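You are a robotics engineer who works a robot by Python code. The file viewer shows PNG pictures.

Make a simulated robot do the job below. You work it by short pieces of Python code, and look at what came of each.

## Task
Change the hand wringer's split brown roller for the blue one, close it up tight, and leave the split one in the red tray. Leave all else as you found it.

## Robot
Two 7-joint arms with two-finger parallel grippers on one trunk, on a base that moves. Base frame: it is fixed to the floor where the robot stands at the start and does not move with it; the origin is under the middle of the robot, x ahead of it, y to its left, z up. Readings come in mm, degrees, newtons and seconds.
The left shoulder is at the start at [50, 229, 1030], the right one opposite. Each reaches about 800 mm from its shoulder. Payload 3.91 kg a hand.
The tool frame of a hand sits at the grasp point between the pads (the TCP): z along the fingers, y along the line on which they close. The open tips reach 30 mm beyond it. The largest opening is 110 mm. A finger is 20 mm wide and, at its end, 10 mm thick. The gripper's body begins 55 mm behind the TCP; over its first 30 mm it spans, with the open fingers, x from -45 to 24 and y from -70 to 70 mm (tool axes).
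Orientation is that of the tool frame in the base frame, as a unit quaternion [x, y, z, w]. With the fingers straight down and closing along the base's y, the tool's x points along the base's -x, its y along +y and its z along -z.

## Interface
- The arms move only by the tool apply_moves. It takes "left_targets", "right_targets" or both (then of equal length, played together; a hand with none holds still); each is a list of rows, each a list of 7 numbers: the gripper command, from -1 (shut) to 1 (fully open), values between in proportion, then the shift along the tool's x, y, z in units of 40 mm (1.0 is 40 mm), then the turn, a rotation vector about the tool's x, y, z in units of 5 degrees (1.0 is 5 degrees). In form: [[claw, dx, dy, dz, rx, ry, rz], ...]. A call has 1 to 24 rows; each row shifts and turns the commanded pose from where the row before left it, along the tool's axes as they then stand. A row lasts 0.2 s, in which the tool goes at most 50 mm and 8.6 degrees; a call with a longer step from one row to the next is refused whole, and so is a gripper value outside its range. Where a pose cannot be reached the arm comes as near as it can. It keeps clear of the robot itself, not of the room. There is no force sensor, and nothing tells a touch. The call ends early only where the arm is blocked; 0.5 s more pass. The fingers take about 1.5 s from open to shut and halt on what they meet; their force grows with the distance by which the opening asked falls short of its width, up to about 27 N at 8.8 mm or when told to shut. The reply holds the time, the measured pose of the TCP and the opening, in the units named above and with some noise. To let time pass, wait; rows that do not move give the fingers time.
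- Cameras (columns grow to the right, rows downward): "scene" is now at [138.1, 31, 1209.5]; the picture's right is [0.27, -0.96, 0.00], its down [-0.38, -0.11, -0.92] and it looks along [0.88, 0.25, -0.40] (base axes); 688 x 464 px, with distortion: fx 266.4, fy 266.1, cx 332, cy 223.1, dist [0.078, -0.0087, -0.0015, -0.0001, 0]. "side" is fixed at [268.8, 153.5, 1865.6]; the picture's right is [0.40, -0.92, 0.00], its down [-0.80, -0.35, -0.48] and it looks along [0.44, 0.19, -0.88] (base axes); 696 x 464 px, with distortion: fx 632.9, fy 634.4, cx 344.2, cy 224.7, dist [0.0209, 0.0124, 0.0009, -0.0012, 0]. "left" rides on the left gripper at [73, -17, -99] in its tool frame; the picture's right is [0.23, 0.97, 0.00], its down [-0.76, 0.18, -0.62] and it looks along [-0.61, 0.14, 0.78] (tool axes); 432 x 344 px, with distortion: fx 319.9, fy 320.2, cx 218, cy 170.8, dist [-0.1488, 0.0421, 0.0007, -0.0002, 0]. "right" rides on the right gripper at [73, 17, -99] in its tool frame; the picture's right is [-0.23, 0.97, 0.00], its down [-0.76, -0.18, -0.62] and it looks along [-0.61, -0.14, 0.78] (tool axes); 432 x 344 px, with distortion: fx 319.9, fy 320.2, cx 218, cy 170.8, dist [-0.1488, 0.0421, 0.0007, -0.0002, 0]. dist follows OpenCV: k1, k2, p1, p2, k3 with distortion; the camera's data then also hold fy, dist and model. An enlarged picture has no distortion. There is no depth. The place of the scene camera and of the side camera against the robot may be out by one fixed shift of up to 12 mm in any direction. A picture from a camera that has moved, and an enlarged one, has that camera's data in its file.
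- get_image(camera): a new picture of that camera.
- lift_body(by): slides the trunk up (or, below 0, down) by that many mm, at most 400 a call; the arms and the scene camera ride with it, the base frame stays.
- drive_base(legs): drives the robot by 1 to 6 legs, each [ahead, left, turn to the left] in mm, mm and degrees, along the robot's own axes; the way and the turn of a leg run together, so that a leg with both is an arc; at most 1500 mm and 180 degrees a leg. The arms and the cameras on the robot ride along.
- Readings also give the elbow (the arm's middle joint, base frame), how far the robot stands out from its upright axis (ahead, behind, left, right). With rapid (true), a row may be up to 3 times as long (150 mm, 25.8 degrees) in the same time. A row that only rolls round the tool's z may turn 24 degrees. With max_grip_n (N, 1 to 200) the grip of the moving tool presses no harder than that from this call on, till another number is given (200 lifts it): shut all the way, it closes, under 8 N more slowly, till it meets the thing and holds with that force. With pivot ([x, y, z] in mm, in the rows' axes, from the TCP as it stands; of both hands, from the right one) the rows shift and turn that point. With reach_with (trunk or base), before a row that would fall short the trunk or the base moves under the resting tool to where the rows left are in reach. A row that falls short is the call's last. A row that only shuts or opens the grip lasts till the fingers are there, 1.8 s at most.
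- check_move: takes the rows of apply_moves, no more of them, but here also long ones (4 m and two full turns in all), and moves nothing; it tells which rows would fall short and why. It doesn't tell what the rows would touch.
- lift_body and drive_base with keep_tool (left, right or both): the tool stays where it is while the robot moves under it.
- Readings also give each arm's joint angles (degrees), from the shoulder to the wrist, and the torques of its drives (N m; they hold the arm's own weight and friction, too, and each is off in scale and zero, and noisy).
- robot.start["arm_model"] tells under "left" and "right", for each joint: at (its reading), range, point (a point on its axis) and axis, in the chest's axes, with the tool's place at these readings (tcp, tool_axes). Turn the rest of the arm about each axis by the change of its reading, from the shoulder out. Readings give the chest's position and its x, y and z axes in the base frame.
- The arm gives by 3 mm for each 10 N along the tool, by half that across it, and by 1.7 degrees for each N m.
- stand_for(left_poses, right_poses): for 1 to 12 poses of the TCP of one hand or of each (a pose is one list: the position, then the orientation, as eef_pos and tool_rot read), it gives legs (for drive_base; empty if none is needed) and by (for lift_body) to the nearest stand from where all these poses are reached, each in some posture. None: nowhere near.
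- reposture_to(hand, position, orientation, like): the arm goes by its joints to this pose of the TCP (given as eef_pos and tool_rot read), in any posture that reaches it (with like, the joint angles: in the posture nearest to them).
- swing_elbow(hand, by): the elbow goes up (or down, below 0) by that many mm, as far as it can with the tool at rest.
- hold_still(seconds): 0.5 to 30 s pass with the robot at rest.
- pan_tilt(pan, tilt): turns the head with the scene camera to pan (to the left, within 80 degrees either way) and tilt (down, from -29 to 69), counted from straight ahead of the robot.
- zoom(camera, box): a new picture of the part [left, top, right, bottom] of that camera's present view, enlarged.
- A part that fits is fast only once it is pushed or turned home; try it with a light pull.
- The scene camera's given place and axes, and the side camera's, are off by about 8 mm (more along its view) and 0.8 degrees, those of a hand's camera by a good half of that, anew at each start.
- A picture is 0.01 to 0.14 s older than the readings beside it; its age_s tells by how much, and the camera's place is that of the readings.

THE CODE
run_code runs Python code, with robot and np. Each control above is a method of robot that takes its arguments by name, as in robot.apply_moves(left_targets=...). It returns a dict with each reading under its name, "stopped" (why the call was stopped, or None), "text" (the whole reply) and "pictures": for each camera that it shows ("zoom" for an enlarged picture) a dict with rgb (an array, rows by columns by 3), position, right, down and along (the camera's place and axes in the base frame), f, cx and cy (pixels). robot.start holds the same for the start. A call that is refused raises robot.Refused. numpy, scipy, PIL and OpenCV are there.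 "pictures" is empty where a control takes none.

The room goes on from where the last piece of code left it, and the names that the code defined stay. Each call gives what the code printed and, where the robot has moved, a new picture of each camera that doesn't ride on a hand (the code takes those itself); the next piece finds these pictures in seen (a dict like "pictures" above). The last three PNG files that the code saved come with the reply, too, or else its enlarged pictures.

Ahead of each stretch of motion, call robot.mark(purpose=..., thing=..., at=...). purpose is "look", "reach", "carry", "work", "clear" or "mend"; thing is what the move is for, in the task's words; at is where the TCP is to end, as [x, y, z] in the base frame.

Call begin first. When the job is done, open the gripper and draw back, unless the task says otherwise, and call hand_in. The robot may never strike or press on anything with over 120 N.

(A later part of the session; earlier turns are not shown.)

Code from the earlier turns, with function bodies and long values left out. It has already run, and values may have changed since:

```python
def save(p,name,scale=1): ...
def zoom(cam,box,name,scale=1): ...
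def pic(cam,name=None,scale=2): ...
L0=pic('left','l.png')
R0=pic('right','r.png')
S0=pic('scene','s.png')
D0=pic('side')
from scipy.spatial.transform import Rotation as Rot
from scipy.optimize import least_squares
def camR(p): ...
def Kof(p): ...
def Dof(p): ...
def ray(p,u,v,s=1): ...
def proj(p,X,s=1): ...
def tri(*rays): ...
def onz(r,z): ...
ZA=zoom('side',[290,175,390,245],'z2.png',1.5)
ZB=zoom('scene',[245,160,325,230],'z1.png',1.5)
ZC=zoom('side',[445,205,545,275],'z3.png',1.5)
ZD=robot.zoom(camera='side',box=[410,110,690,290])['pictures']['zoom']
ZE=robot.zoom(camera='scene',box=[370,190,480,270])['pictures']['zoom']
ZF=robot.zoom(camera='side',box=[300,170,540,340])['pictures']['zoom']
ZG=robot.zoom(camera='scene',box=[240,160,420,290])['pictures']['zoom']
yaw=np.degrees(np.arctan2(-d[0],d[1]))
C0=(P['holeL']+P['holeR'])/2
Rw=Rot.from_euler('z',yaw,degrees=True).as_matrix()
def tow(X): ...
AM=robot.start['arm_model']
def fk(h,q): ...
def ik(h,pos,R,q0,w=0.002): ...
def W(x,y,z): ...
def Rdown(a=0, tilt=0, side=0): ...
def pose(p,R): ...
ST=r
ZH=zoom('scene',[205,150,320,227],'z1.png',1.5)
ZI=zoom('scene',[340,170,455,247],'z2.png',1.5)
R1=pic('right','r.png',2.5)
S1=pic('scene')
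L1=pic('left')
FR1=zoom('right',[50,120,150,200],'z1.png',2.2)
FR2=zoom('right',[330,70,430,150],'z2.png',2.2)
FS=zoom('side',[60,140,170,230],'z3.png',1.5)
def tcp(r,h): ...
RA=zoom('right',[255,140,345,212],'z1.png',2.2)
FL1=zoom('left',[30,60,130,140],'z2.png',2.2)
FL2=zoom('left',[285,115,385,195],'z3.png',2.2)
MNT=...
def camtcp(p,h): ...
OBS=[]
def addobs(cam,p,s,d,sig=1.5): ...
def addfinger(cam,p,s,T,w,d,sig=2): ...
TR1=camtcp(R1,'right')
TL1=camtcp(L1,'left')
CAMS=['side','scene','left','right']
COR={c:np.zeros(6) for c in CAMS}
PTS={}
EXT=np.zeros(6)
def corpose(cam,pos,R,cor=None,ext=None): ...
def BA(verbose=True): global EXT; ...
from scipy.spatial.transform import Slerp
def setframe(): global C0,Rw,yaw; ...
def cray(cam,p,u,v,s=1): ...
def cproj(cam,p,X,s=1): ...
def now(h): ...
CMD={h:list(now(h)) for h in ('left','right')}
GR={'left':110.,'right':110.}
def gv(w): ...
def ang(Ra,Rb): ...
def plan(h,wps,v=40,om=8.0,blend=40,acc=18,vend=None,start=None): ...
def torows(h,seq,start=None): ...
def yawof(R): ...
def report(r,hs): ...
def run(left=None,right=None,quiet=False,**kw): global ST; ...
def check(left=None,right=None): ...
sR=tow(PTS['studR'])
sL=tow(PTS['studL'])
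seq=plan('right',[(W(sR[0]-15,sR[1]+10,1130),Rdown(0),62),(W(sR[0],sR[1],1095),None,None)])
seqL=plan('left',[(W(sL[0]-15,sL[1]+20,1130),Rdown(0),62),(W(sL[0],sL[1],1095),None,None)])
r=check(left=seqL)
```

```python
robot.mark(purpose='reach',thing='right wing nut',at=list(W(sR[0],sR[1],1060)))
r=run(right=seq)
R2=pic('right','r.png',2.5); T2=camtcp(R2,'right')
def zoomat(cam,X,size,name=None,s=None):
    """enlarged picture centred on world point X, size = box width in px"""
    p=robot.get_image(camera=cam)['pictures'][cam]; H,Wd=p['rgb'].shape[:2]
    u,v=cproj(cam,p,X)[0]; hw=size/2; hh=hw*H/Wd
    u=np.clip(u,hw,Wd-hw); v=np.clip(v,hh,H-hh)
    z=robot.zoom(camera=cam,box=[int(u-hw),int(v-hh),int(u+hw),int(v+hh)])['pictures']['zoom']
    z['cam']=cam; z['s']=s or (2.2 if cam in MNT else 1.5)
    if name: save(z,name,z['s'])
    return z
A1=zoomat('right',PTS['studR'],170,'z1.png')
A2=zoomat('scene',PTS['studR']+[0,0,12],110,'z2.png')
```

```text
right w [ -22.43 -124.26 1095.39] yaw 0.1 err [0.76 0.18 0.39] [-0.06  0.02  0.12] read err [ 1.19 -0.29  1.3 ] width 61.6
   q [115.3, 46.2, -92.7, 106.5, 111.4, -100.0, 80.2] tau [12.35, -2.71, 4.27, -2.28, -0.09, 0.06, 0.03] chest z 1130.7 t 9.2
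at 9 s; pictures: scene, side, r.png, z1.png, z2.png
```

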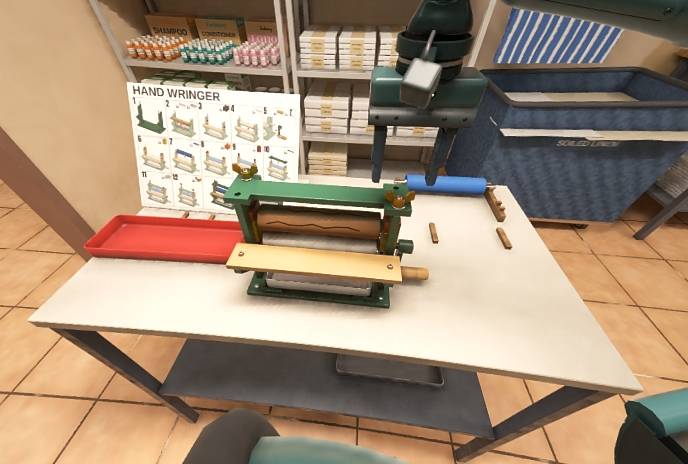

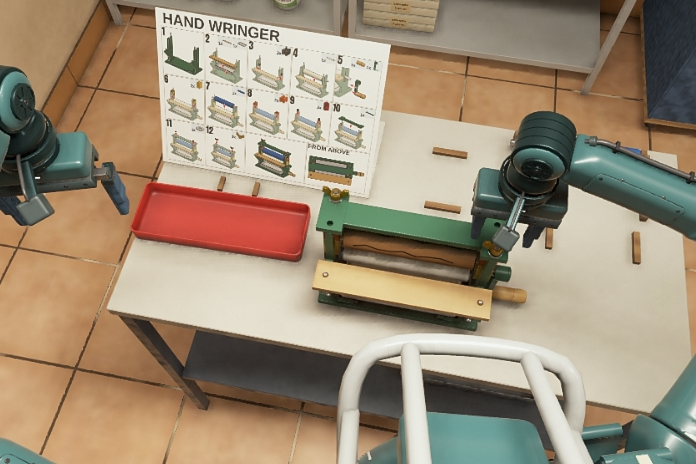

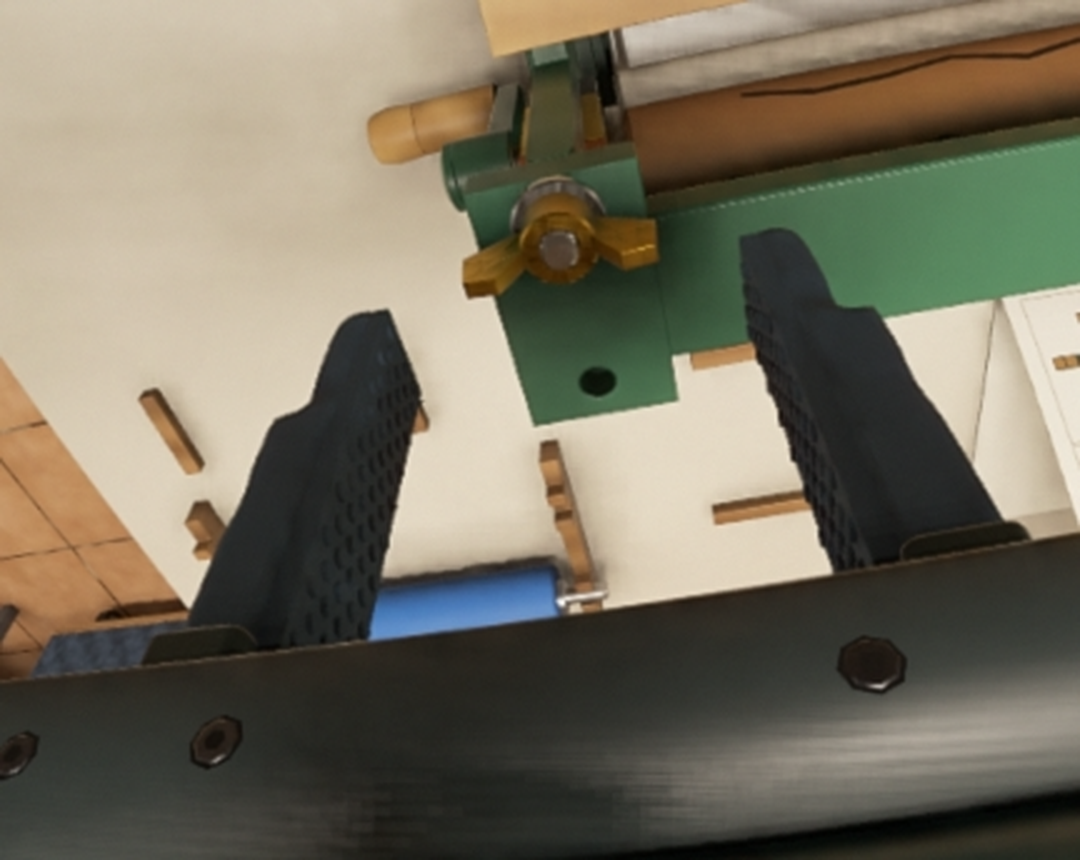

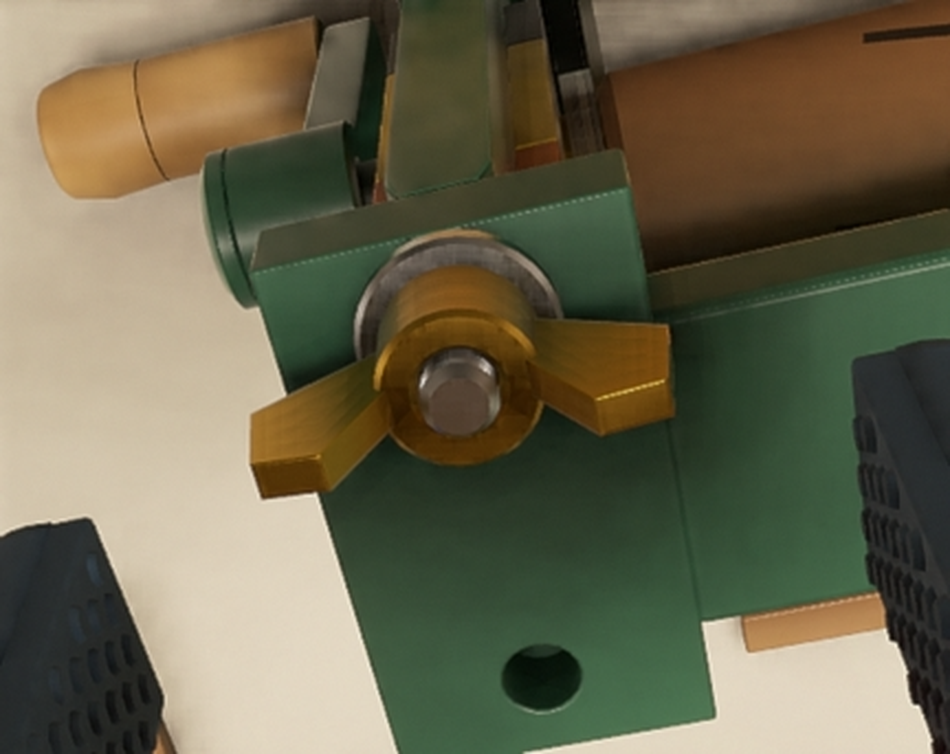

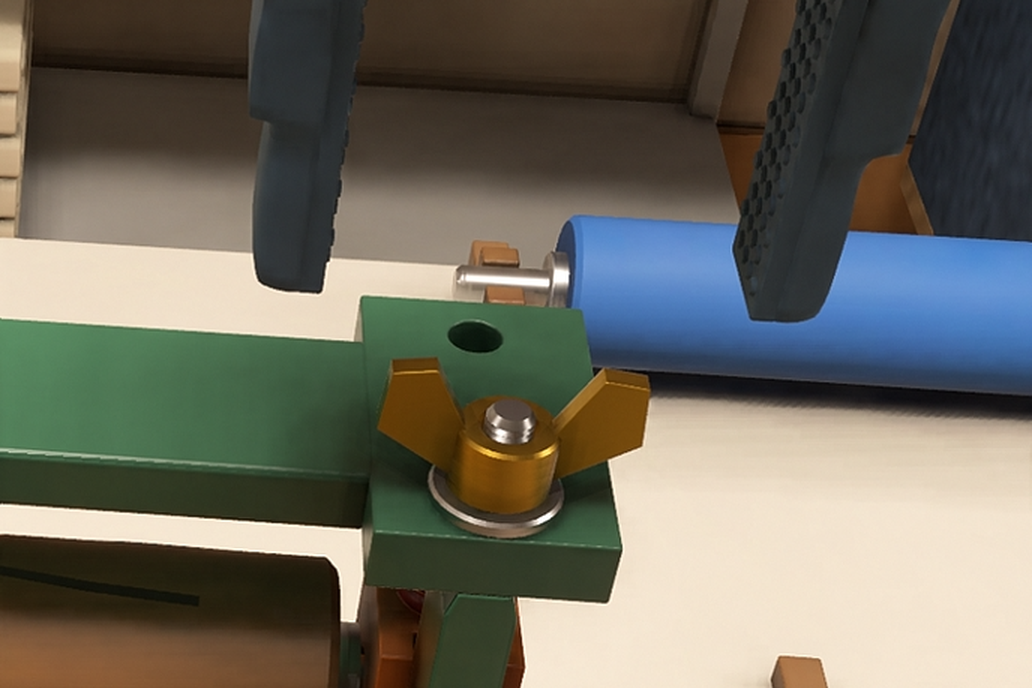

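```python
addobs('right',A1,2.2,dict(studR=(461,403),holeR=(541,678),FR=(250,271),FR2=(628,185),BR2=(716,717)),2)
addobs('right',R2,2.5,dict(BR=(534,426),blueL=(606,595)),1.5)
addfinger('right',A1,2.2,T2,61.6,{(1,-1):(91,516),(-1,-1):(166,700),(1,1):(850,357)},2.5)
addobs('scene',A2,1.5,dict(studR=(511,409),holeR=(475,336),BR2=(360,296),BR=(582,310),FR=(622,549),FR2=(371,530),blueL=(454,278)))
addfinger('scene',A2,1.5,T2,61.6,{(1,1):(322,294),(1,-1):(750,320),(-1,-1):(731,254)},2)
BA(); setframe(); sR=tow(PTS['studR']); sL=tow(PTS['studL']); print(sR,sL)
zs=PTS['studR'][2]
def onplane(r,n,c):
    o,d=r; return o+d*(c-n@o)/(n@d)
ex=Rw[:,0]; ey=Rw[:,1]
for q in [(393,361),(437,357),(377,426),(608,368),(650,374),(645,444),(558,477),(450,472)]:
    print(q,tow(onplane(cray('scene',A2,*q,1.5),ex,ex@PTS['studR']+(2 if q[1]<380 else -2)))-sR)
```

```text
cost 25.184069403228275 94
side [ 5.36  4.86  3.75 -0.31 -0.43 -0.25] +- [2.28 2.93 1.29 0.19 0.14 0.07]
scene [ 3.75 -1.03 -4.52  0.47 -0.31 -0.01] +- [4.15 3.38 2.31 0.17 0.07 0.11]
left [ 2.23 -0.12 -4.64  0.33 -0.2   0.06] +- [0.64 0.6  0.67 0.19 0.2  0.09]
right [-3.22 -1.76  2.48 -0.03  0.46  0.27] +- [0.19 0.37 0.65 0.07 0.06 0.06]
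ext [ 2.1  -0.6  -4.06  0.86 -0.23 -0.06]
BL2 [ 752.16  339.31 1022.03] w [  33.66  103.6  1022.03] +- [0.93 0.59 1.32]
BR [ 804.05   95.28 1022.05] w [  33.67 -145.89 1022.05] +- [0.93 0.25 1.11]
BR2 [ 795.71  133.97 1022.01] w [  33.56 -106.31 1022.01] +- [0.8  0.24 1.05]
FL [ 678.32  364.   1021.03] w [ -33.43  143.1  1021.03] +- [0.77 0.62 1.3 ]
FL2 [ 686.73  325.48 1021.09] w [ -33.21  103.67 1021.09] +- [0.77 0.53 1.25]
FR [ 738.71   81.38 1021.22] w [ -33.13 -145.9  1021.22] +- [0.56 0.23 0.94]
FR2 [ 730.09  120.2  1021.41] w [ -33.49 -106.13 1021.41] +- [0.52 0.23 0.91]
baseL [662.65 340.65 814.81] w [-53.61 123.52 814.81] +- [1.3  0.93 2.14]
baseR [716.27  96.27 812.77] w [ -51.98 -126.67  812.77] +- [1.32 0.66 1.83]
blueL [1100.79  133.09  834.26] w [ 331.79 -170.6   834.26] +- [4.89 0.62 4.25]
blueR [1162.95 -140.26  830.1 ] w [ 335.75 -450.9   830.1 ] +- [3.85 1.5  3.1 ]
boardL [649.51 337.34 929.72] w [-67.16 123.02 929.72] +- [1.01 0.7  1.6 ]
boardR [701.81  93.92 928.27] w [ -66.62 -125.95  928.27] +- [2.74 0.72 5.28]
holeL [ 693.06  347.15 1021.45] w [ -22.51  123.56 1021.45] +- [0.79 0.58 1.28]
holeR [ 789.7   112.4  1021.97] w [  23.19 -126.16 1021.97] +- [0.81 0.23 1.07]
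studL [ 737.86  356.57 1039.08] w [  23.26  123.45 1039.08] +- [0.9  0.63 1.29]
studR [ 744.45  102.98 1039.74] w [ -23.03 -125.96 1039.74] +- [0.59 0.21 0.93]
tabBR [1225.35 -185.24  802.68] w [ 387.43 -507.88  802.68] +- [4.39 1.73 3.46]
tabFL [491.61 695.89 797.92] w [-147.04  506.56  797.92] +- [1.67 3.43 3.81]
tabFR [ 708.04 -300.67  792.99] w [-142.57 -513.21  792.99] +- [3.8  3.82 4.32]
[ 741.27  229.77 1030.56] 11.970101030778187
[ -23.19 -124.7  1039.74] [  22.96  124.74 1039.08]
(393, 361) [ 2.   19.45  6.52]
(437, 357) [ 2.   12.73  7.85]
(377, 426) [-2.   20.75 -3.49]
(608, 368) [  2.   -13.91   7.92]
(650, 374) [  2.   -20.54   7.31]
(645, 444) [ -2.   -21.53  -3.4 ]
(558, 477) [ -2.    -9.32 -11.17]
(450, 472) [ -2.     7.87 -11.69]
at 9 s; pictures: none, as the robot has not moved
```

```python
def sync(h): CMD[h]=list(now(h))
def hold(h,w=None,n=1): return [(CMD[h][0].copy(),CMD[h][1].copy(),GR[h] if w is None else w)]*n
def roll(p,a0,a1,w,step=22.5,ease=True):
    n=int(np.ceil(abs(a1-a0)/step-1e-6)); return [(np.array(p,float),Rdown(a0+(a1-a0)*k/n),w) for k in range(1,n+1)]
sync('right')
pR=np.r_[PTS['studR'][:2],1059.]
seq=plan('right',[(pR,Rdown(0),56)],v=15,acc=10)
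check(right=seq+roll(pR,0,180,0))
r=run(right=seq)
robot.mark(purpose='work',thing='right wing nut',at=list(pR))
r=run(right=hold('right',0))
A1=zoomat('right',PTS['studR'],170,'z1.png')
r=run(right=roll(pR,0,30,0,step=6))
A3=zoomat('right',PTS['studR'],170,'z2.png')
A2=zoomat('scene',PTS['studR']+[0,0,12],110,'z3.png')
```

```text
every row is in reach
right w [ -23.58 -125.86 1058.19] yaw 0.1 err [-0.39 -1.17 -0.81] [-0.02 -0.07  0.07] read err [-1.32 -1.64  0.6 ] width 55.7
   q [111.5, 47.9, -94.1, 110.0, 107.6, -96.3, 81.0] tau [12.12, -2.96, 4.26, -2.39, -0.01, 0.13, 0.02] chest z 1130.7 t 10.4
right w [ -23.53 -125.61 1058.18] yaw 0.1 err [-0.35 -0.91 -0.82] [ 0.01 -0.07  0.08] read err [-1.25 -1.35  0.6 ] width 40.6
   q [111.5, 47.9, -94.1, 110.0, 107.6, -96.3, 81.0] tau [12.42, -2.65, 4.32, -2.01, 0.01, 0.04, 0.03] chest z 1130.7 t 11.5
right w [ -23.23 -126.25 1058.1 ] yaw 29.7 err [-0.04 -1.55 -0.9 ] [-0.02 -0.09 -0.28] read err [-1.22 -1.66  0.7 ] width 40.6
   q [109.3, 48.1, -91.7, 110.2, 106.4, -97.4, 51.9] tau [12.38, -3.18, 5.16, -1.19, 0.46, 0.26, -0.03] chest z 1131.4 t 12.9
at 13 s; pictures: scene, side, z1.png, z2.png, z3.png
```

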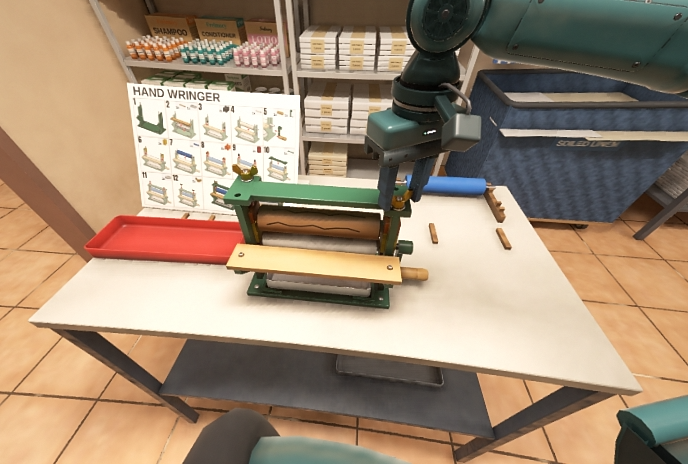

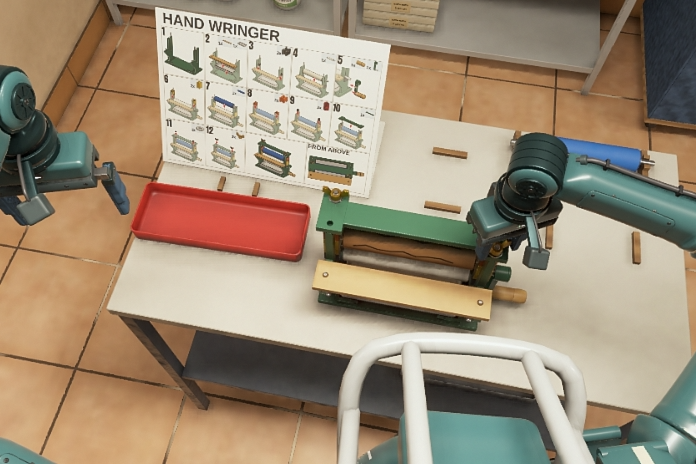

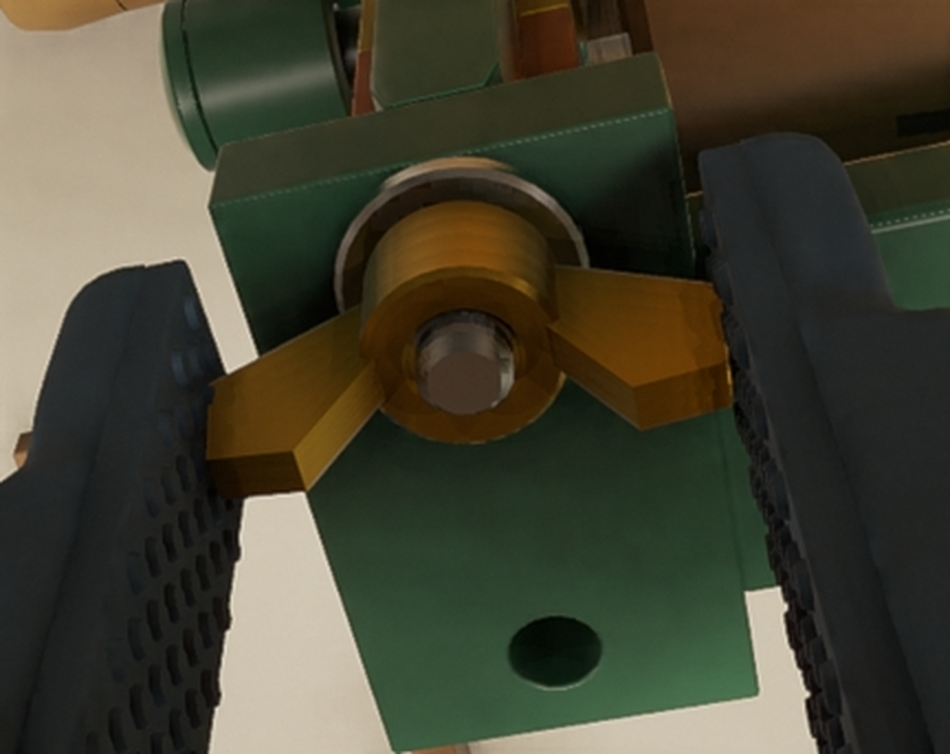

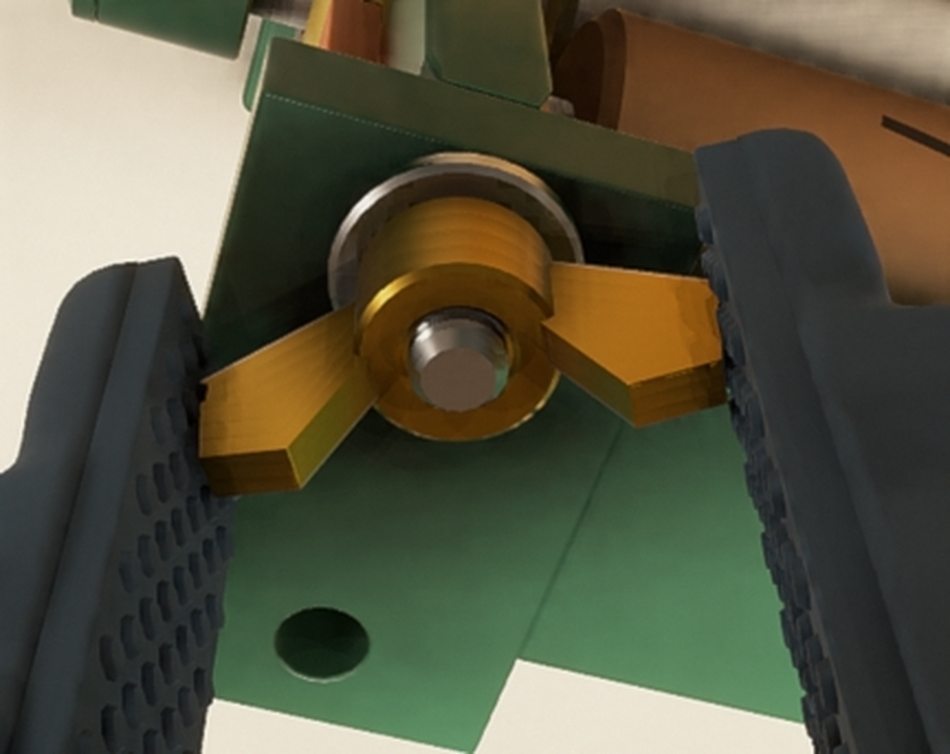

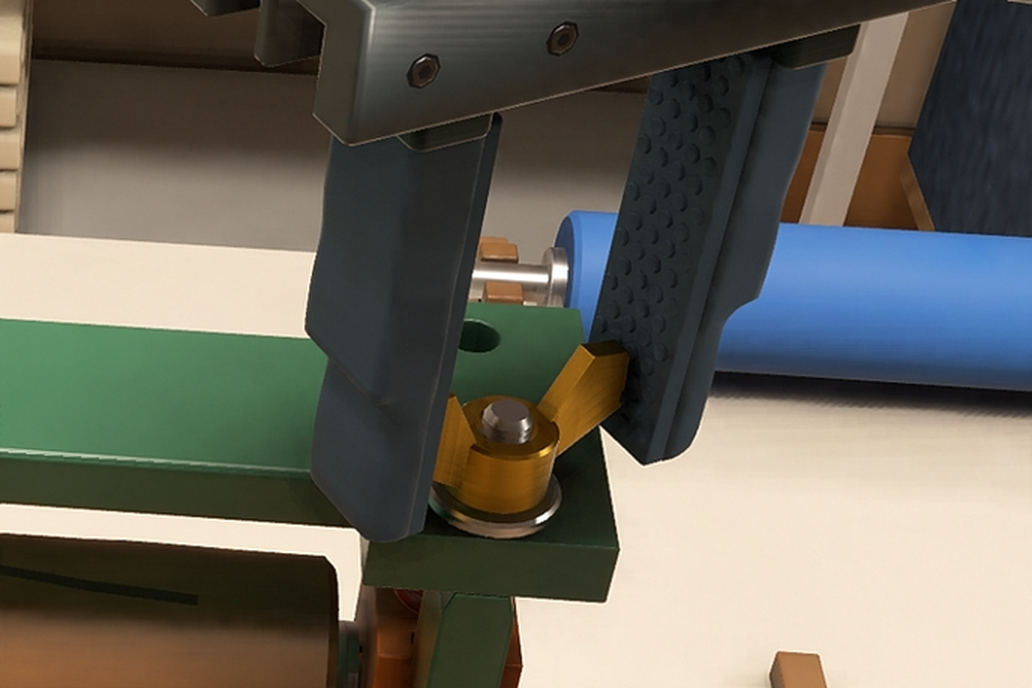

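```python
G0=A1;G30=A3
r=run(right=roll(pR,30,180,0,step=22))
G180=zoomat('right',PTS['studR'],170,'z2.png')
A4=zoomat('scene',PTS['studR']+[0,0,12],110,'z3.png')
A5=zoomat('side',PTS['studR']+[0,0,12],110,'z1.png')
```

```text
right w [ -22.17 -126.71 1058.21] yaw -180.0 err [ 1.02 -2.01 -0.79] [ 0.06 -0.16  0.05] read err [ 1.35 -0.16  0.9 ] width 40.6
   q [100.2, 47.6, -80.2, 110.0, 102.4, -103.7, -97.0] tau [11.83, -3.2, 4.37, -0.69, 0.4, 0.28, -0.03] chest z 1130.9 t 14.9
at 15 s; pictures: scene, side, z2.png, z3.png, z1.png
```

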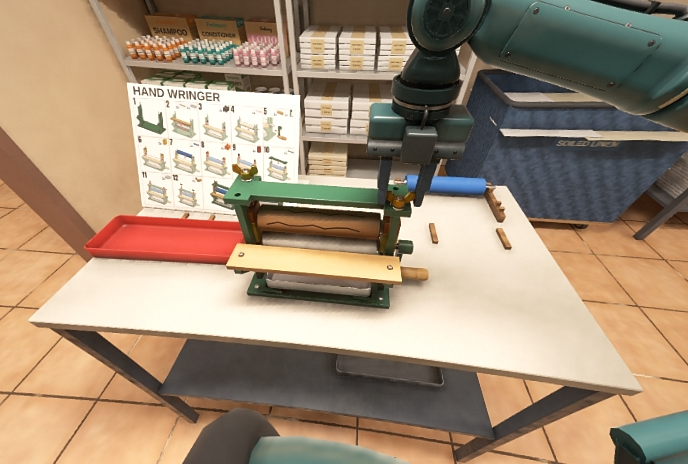

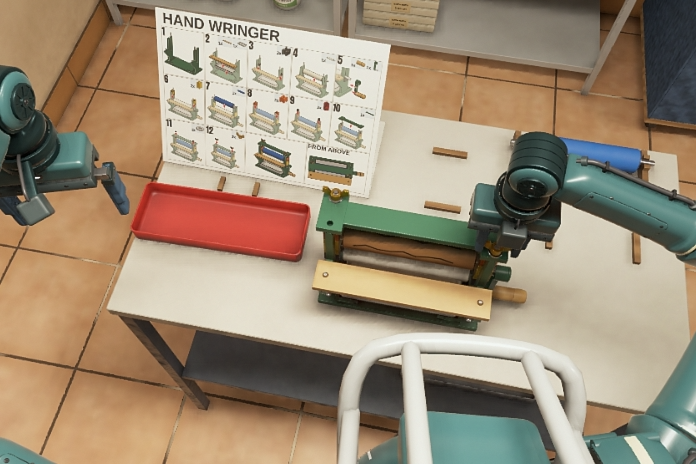

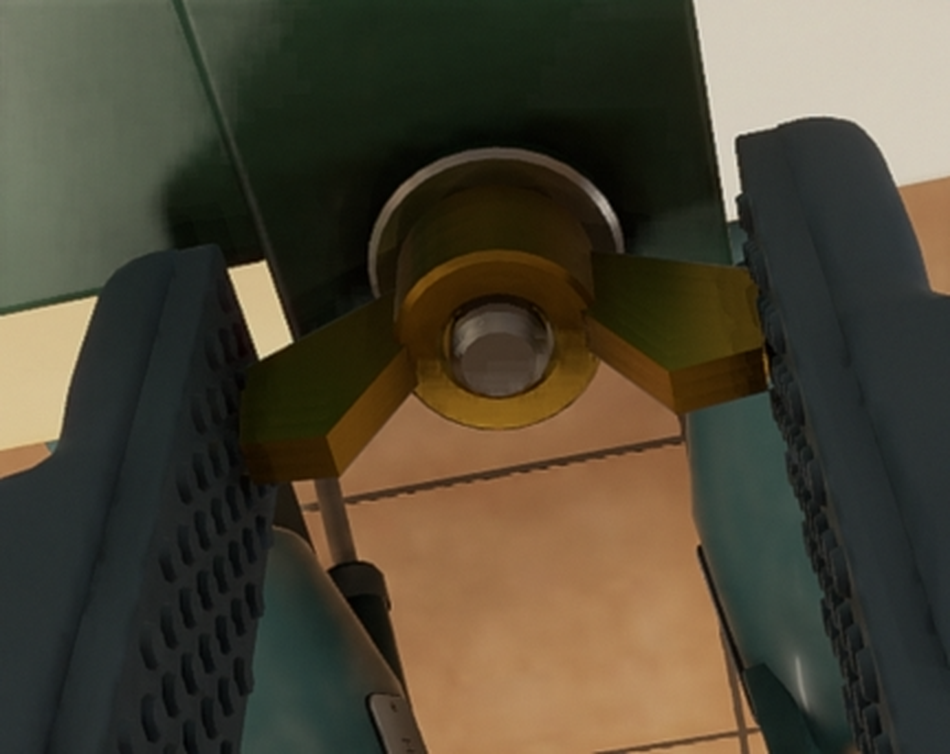

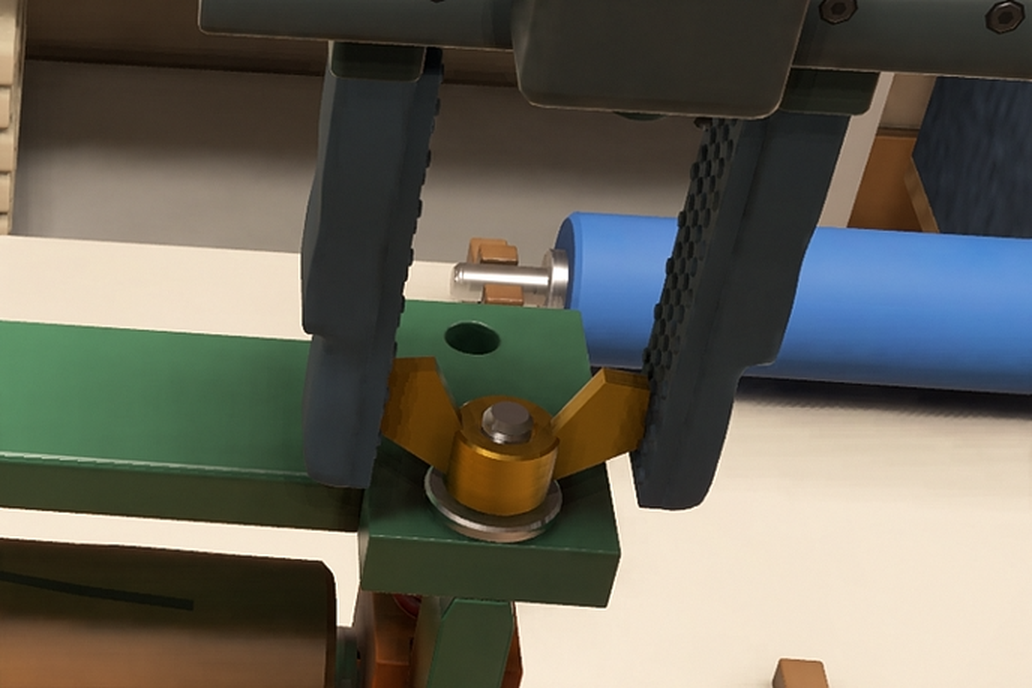

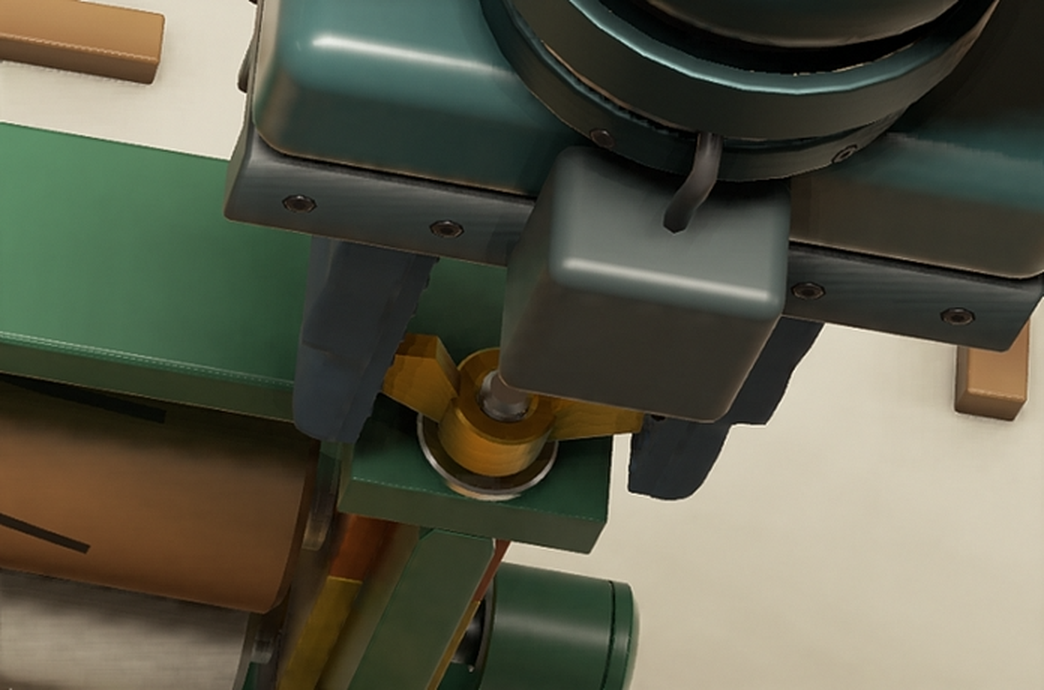

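```python
def toolray(h,p,u,v,s):
    o,d=cray(h,p,u,v,s); t,R=camtcp(p,h); return R.T@(o-t),R.T@d
for p,q in [(G0,(467,382)),(G30,(461,378)),(G180,(499,359))]:
    print(onz(toolray('right',p,*q,2.2),18.6))
for p,qs in [(G0,[(186,259),(698,151)]),(G180,[(217,244),(735,138)])]:
    print([onz(toolray('right',p,*q,2.2),30) for q in qs])
for p,qs in [(G0,[(297,452),(307,490),(632,388),(641,430)]),(G180,[(329,435),(339,476),(671,371),(678,414)])]:
    print([onz(toolray('right',p,*q,2.2),11) for q in qs])
print(cproj('right',G0,PTS['studR'],2.2),cproj('right',G180,PTS['studR'],2.2))
```

```text
[ 0.05  0.34 18.6 ]
[ 0.16  0.33 18.6 ]
[ 0.86  0.31 18.6 ]
[array([  9.62, -21.01,  30.  ]), array([ 9.78, 21.13, 30.  ])]
[array([  9.62, -21.15,  30.  ]), array([ 9.51, 21.17, 30.  ])]
[array([  1.63, -12.6 ,  11.  ]), array([ -1.99, -12.81,  11.  ]), array([ 1.72, 12.93, 11.  ]), array([-2.14, 13.03, 11.  ])]
[array([  1.92, -12.63,  11.  ]), array([ -1.95, -12.91,  11.  ]), array([ 1.89, 13.21, 11.  ]), array([-2.  , 13.15, 11.  ])]
[[475.1  385.63]] [[475.4  385.61]]
at 15 s; pictures: none, as the robot has not moved
```

```python
def locate(h,p,s,d,pts=None):
    """hand pose from known points; orientation as reported"""
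    pts=pts or PTS
    t,R=camtcp(p,h); rs=[]
    for k,q in d.items():
        o,dd=cray(h,p,*q,s); rs.append((pts[k]-(o-t),-dd))
    X,e=tri(*rs); return X,np.array(e)
X,e=locate('right',G0,2.2,dict(holeR=(555,652),FR=(208,207),FR2=(672,106),BR2=(758,694),BR=(392,752),studR=(467,382))); print(Rw.T@(X-pR),e)
X,e=locate('right',G30,2.2,dict(holeR=(322,644),FR=(266,95),BR2=(473,754),studR=(461,378))); print(Rw.T@(X-pR),e)
for h,r in [('right',ST),('left',ST)]:
    p,R,_=fk(h,r[h+'_joint angles']); Cx=np.array(r['chest axes']).T
    print(h,Rw.T@(Cx@p+r['chest position']-CMD[h][0]))
```

```text
[-0.27 -0.23  0.21] [0.13 0.16 0.08 0.04 0.11 0.23]
[-0.58 -0.66  0.74] [0.12 0.12 0.13 0.15]
right [ 0.65 -0.53  0.24]
left [ 0.69  0.49 -1.13]
at 15 s; pictures: none, as the robot has not moved
```

```python
def stroke(xy,a0,a1,z0,z1,w,z_in=None):
    s=np.sign(a1-a0); zi=z0 if z_in is None else z_in
    out=[(np.r_[xy,zi],Rdown(a0+8*s),w)]
    out+=roll(np.r_[xy,zi],a0+8*s,a1-8*s,w,step=23.6)
    out+=[(np.r_[xy,z1],Rdown(a1),w)]
    return out
def uncycle(h,xy,z,a0=0,pull=2.5):
    seq=hold(h,54)+stroke(xy,a0+180,a0,CMD[h][0][2],z,54)
    seq+=[(seq[-1][0],seq[-1][1],0)]
    seq+=stroke(xy,a0,a0+180,z,z+pull,0,z_in=z+1)
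    return seq
xyR=pR[:2].copy()
r=run(right=uncycle('right',xyR,1060.))
def nutpics(h,X,n1='z1.png',n2='z2.png'):
    a=zoomat(h,X,130,n1,1.6); b=zoomat('scene',X,80,n2,1.0); return a,b
a,b=nutpics('right',PTS['studR'])
```

```text
right w [ -21.65 -126.21 1060.08] yaw 179.3 err [ 1.53 -1.51 -2.42] [-0.16 -0.45 -0.7 ] read err [ 1.18  0.48 -1.4 ] width 40.6
   q [100.3, 47.3, -79.8, 109.8, 102.4, -104.2, -96.2] tau [12.24, -4.31, 5.12, -0.08, 1.52, 0.36, 0.01] chest z 1131.5 t 20.1
at 20 s; pictures: scene, side, z1.png, z2.png
```

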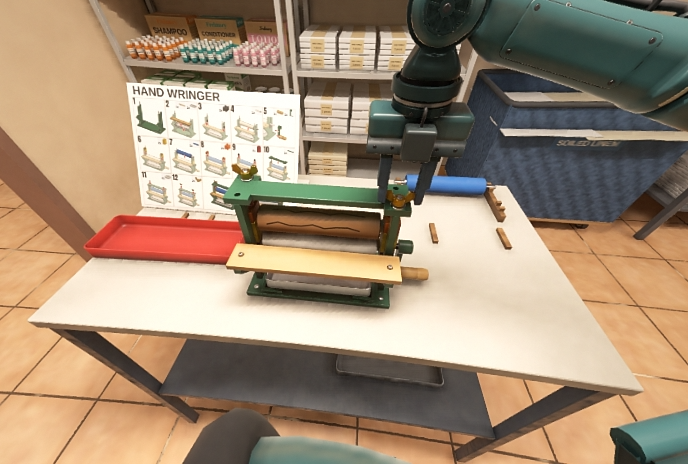

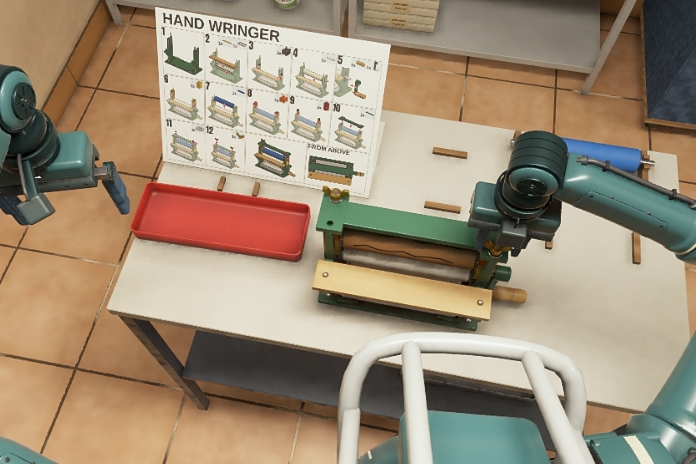

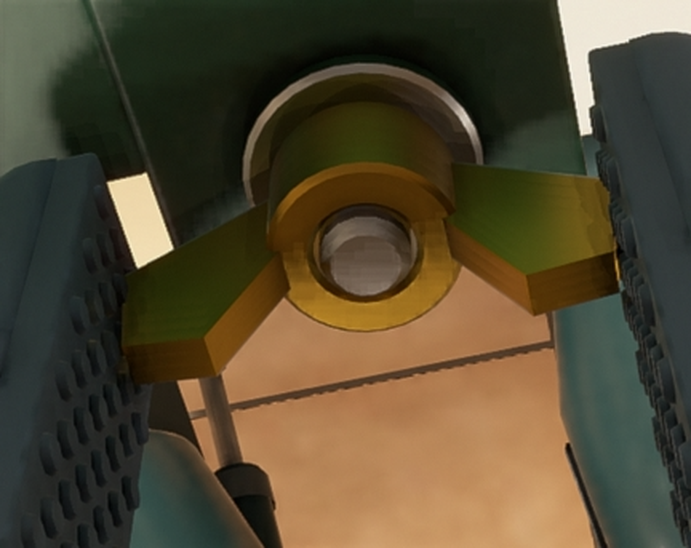

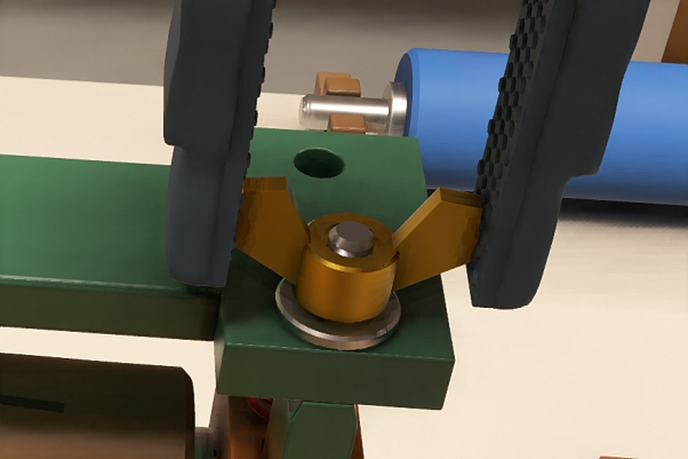

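```python
kR=2
def zerr(h,r): 
    p,R=now(h); return p[2]-CMD[h][0][2], r[h+'_eef_pos'][2]-CMD[h][0][2]
for i in range(4):
    r=run(right=uncycle('right',xyR,1059.3+0.65*kR,pull=3),quiet=True); kR+=1
    e=zerr('right',r); print(kR,e,r['right_width'],r['right_joint torques'],yawof(now('right')[1]))
    if e[0]>-1.7 or abs(r['right_width']-40.6)>1: break
a,b=nutpics('right',PTS['studR'])
```

```text
3 (np.float64(-3.3782181780566134), np.float64(-1.199999999999818)) 40.6 [13.8, -3.04, 5.99, 0.68, 1.81, -0.17, -0.06] 179.5201140889438
4 (np.float64(-2.869984179502353), np.float64(-2.4500000000000455)) 40.6 [13.13, -3.04, 5.62, 0.19, 1.37, 0.1, -0.06] 179.59095981366477
5 (np.float64(-2.5575914571381873), np.float64(-1.3999999999998636)) 40.6 [13.76, -4.07, 5.27, -0.17, 1.59, -0.04, 0.02] 179.62616989717338
6 (np.float64(-2.7654725948409578), np.float64(-1.5499999999999545)) 40.6 [13.25, -4.05, 5.32, -0.39, 1.33, 0.04, 0.02] 179.58223529591928
at 42 s; pictures: scene, side, z1.png, z2.png
```

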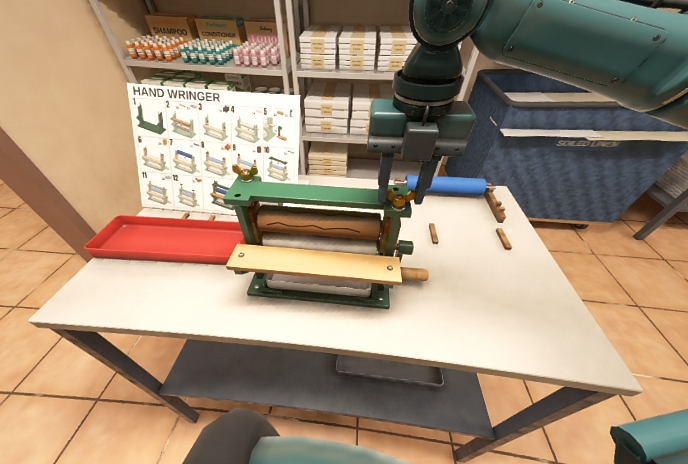

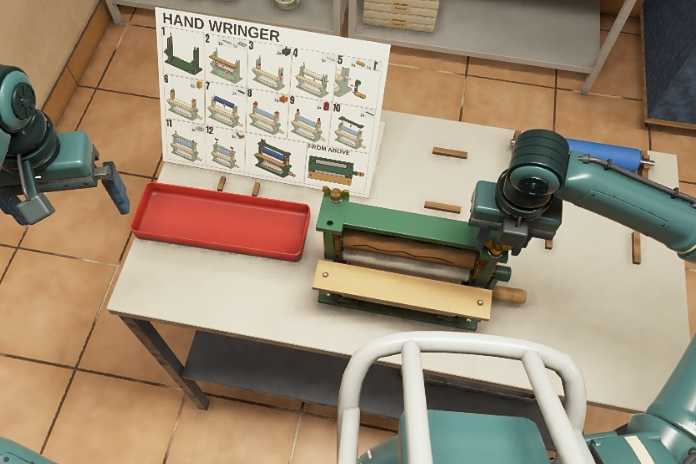

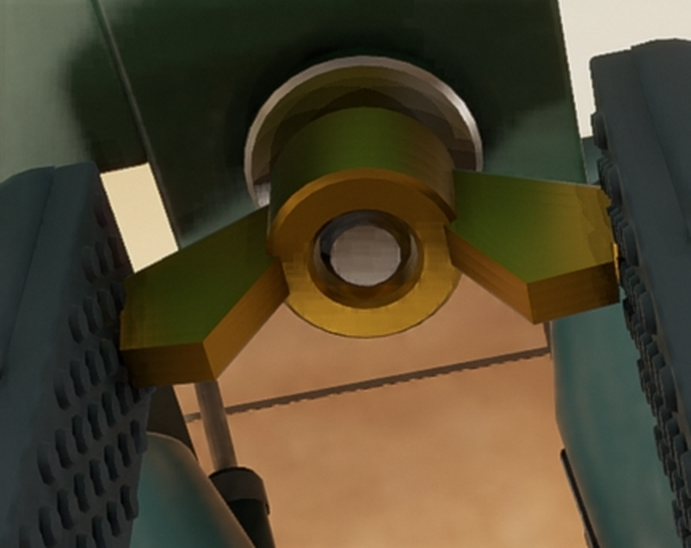

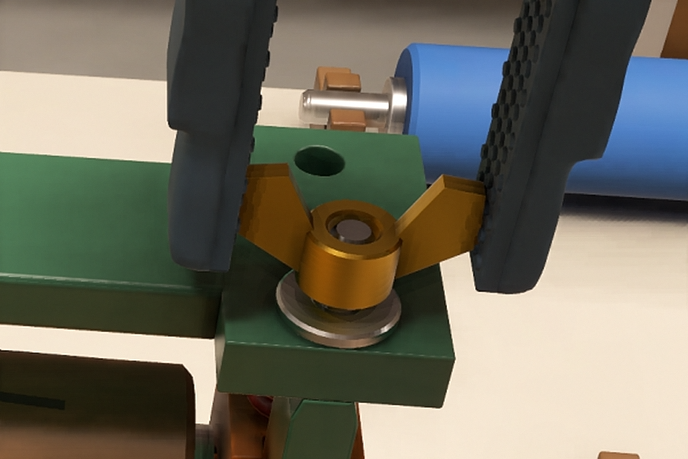

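```python
def tochest(p,R,r=None):
    r=r or ST; Cx=np.array(r['chest axes']).T; return Cx.T@(np.array(p)-r['chest position']),Cx.T@R
def sols(h,p,R,n=40,seed=0):
    rng=np.random.default_rng(seed); lo,hi=np.array(AM[h]['range']).T; pc,Rc=tochest(p,R); out=[]
    for i in range(n):
        q,e=ik(h,pc,Rc,rng.uniform(lo,hi))
        if e<1: out.append((min((q-lo).min(),(hi-q).min()),q,fk(h,q)[2][3]))
    return sorted(out,key=lambda t:-t[0])
xyL=PTS['studL'][:2].copy()
for m,q,e in sols('left',np.r_[xyL,1095],Rdown(0))[:14]: print(round(m),q,e)
```

```text
17 [ 125.74    2.95 -125.62   61.26  -42.99   83.48 -154.86] [308.82 228.79 171.83]
17 [ 109.93    8.75  -94.56   61.27  -71.99   98.1  -145.59] [341.47 256.46 103.93]
16 [ 109.13    8.8   -93.07   61.27  -73.3    98.87 -145.34] [342.7  256.71 100.34]
16 [108.53   8.82 -91.98  61.23 105.72 -99.45  34.8 ] [343.6  256.79  97.64]
15 [ 107.63    8.84  -90.28   61.27  -75.77  100.35 -144.93] [344.92 256.91  93.56]
12 [ 104.79    8.73  -85.     61.27  -80.44  103.19 -144.32] [348.76 256.36  80.64]
11 [ 103.49    8.58  -82.59   61.23   97.4  -104.5    35.85] [350.38 255.65  74.66]
7 [  99.81    7.88  -75.65   61.23   91.14 -108.32   36.15] [354.38 252.3   57.61]
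3 [  96.69    6.91  -69.64   61.22   85.56 -111.67   36.05] [357.11 247.68  42.96]
1 [  94.12    5.83  -64.58   61.22   80.69 -114.5    35.67] [358.83 242.53  30.84]
1 [  94.12    5.83  -64.58   61.22   80.69 -114.5    35.67] [358.83 242.53  30.84]
1 [  94.12    5.83  -64.58   61.22   80.69 -114.5    35.67] [358.83 242.53  30.84]
at 42 s; pictures: none, as the robot has not moved
```

```python
for a_,b_ in [((156,8),(127,83)),((391,44),(300,95))]:
    print(tow(tri(cray('side',D0,*a_),cray('scene',S1,*b_))[0]))
pe=W(-10,170,1175); Re=Rdown(-180)
pc,Rc=tochest(pe,Re); qe,e=ik('left',pc,Rc,np.array([120,10,-110,65,120,-95,-147.])); print(qe,e)
q0=np.array(ST['left_joint angles']); Cx=np.array(ST['chest axes']).T
for u in np.linspace(0,1,11):
    p,R,pts=fk('left',q0+u*(qe-q0)); print(round(u,1),tow(Cx@p+ST['chest position']),Rw.T@Cx@R[:,2],tow(Cx@pts[3]+ST['chest position']))
```

```text
[ 318.29  507.05 1064.05]
[ 315.36   87.87 1064.6 ]
[ 124.94   14.13 -106.25   62.53  122.99  -99.83 -152.2 ] 1.3478229417929712e-05
0.0 [-151.7   420.38 1202.24] [-0.  0. -1.] [-444.13  391.73 1329.09]
0.1 [-231.01  506.63 1208.14] [ 0.13 -0.08 -0.99] [-522.25  415.25 1304.64]
0.2 [-291.97  557.43 1170.01] [ 0.26 -0.21 -0.94] [-575.48  433.73 1252.83]
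0.3 [-309.3   572.52 1106.81] [ 0.37 -0.37 -0.85] [-593.31  448.46 1187.63]
0.4 [-277.69  553.96 1046.78] [ 0.4  -0.54 -0.74] [-573.16  459.11 1126.38]
0.5 [-211.75  505.76 1013.01] [ 0.35 -0.68 -0.65] [-521.04  463.57 1085.39]
0.6 [-136.37  435.03 1013.62] [ 0.23 -0.76 -0.61] [-449.9   458.57 1075.77]
0.7 [ -73.75  352.8  1041.47] [ 0.08 -0.74 -0.67] [-376.3   440.57 1100.82]
0.8 [ -34.21  273.1  1082.46] [-0.04 -0.6  -0.8 ] [-316.25  406.98 1155.48]
0.9 [ -15.48  209.47 1126.64] [-0.07 -0.35 -0.94] [-281.56  357.02 1227.99]
1.0 [  -9.95  170.02 1175.04] [-0. -0. -1.] [-277.48  292.25 1302.98]
at 42 s; pictures: none, as the robot has not moved
```

```python
robot.mark(purpose='reach',thing='left wing nut',at=list(np.r_[xyL,1059]))
try:
    r=robot.reposture_to(hand='left',position=list(map(float,pe)),orientation=list(map(float,Rot.from_matrix(Re).as_quat())),like=list(map(float,qe)))
    ST=r; print(r['text']); CMD['left']=[pe.copy(),Re.copy()]; report(r,['left','right'])
except robot.Refused as ex_: print('refused',ex_)
```

```text
time: 49.0
left_eef_pos: [696.5, 393.7, 1174.1]
left_tool_rot: [0.994, 0.106, 0.0, 0.0]
left_width: 110.2
left_joint angles: [121.7, 14.6, -99.4, 61.8, 117.7, -103.4, -150.6]
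left_joint torques: [15.35, 1.1, 5.4, -2.15, 0.06, 0.05, 0.11]
left_elbow: [413.5, 462.7, 1286.0]
right_eef_pos: [745.9, 102.5, 1064.3]
right_tool_rot: [0.995, 0.101, 0.003, 0.0]
right_width: 40.6
right_joint angles: [101.7, 47.4, -80.8, 109.5, 103.3, -104.0, -96.7]
right_joint torques: [13.32, -3.52, 5.03, 0.11, 1.46, 0.03, 0.08]
right_elbow: [746.5, -187.6, 1179.0]
trunk travel left (down, up): [-350.0, 153.0]
robot x, y, heading: [297.0, 59.6, 30.6]
stands out: [619.0, 295.0, 356.0, 508.0]
chest position: [293.2, 57.7, 1128.6]
chest axes: [[0.861, 0.5086, -0.0011], [-0.5086, 0.861, 0.0005], [0.0012, 0.0001, 1.0]]
head pan, tilt: [-12.0, 42.0]
left w [  -8.5   170.45 1174.26] yaw -179.9 err [ 1.5   0.45 -0.74] [-0.04 -0.04  0.06] read err [ 0.21 -0.35 -0.9 ] width 110.2
   q [121.7, 14.6, -99.4, 61.8, 117.7, -103.4, -150.6] tau [15.35, 1.1, 5.4, -2.15, 0.06, 0.05, 0.11] chest z 1128.6 t 49.0
right w [ -20.91 -126.35 1063.56] yaw 179.6 err [ 2.28 -1.66 -1.99] [-0.06 -0.34 -0.38] read err [ 1.32 -0.77 -1.25] width 40.6
   q [101.7, 47.4, -80.8, 109.5, 103.3, -104.0, -96.7] tau [13.32, -3.52, 5.03, 0.11, 1.46, 0.03, 0.08] chest z 1128.6 t 49.0
at 49 s; pictures: scene, side
```

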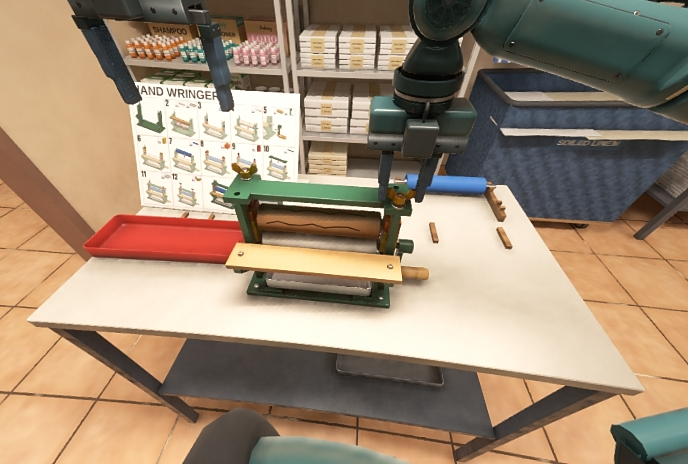

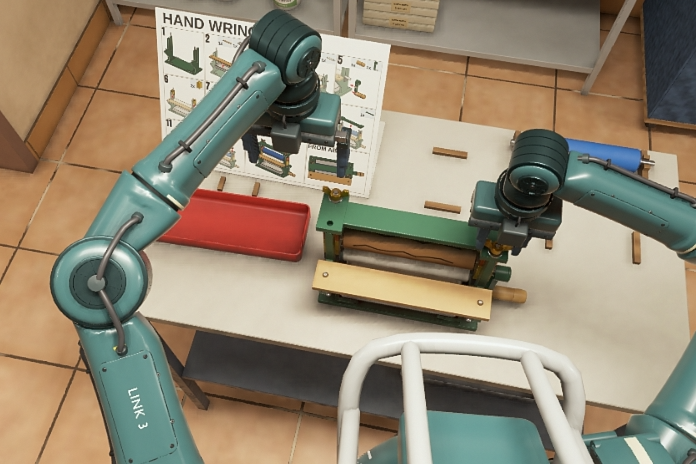

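```python
seq=plan('left',[(np.r_[xyL,1115],Rdown(-180),66),(np.r_[xyL,1095],None,62)],v=25,acc=12)
r=run(left=seq)
B1=zoomat('left',PTS['studL'],190,'z1.png')
B2=zoomat('scene',PTS['studL']+[0,0,12],110,'z2.png')
B3=zoomat('side',PTS['studL']+[0,0,12],110,'z3.png')
```

```text
left w [  24.46  124.68 1095.09] yaw -179.9 err [ 1.49 -0.06  0.09] [ 0.19 -0.04  0.09] read err [-0.42  0.23  0.9 ] width 61.9
   q [113.9, 8.1, -101.6, 60.9, 114.3, -94.8, -147.1] tau [16.08, 0.76, 5.51, -2.52, 0.0, -0.08, 0.06] chest z 1129.5 t 50.8
at 51 s; pictures: scene, side, z1.png, z2.png, z3.png
```

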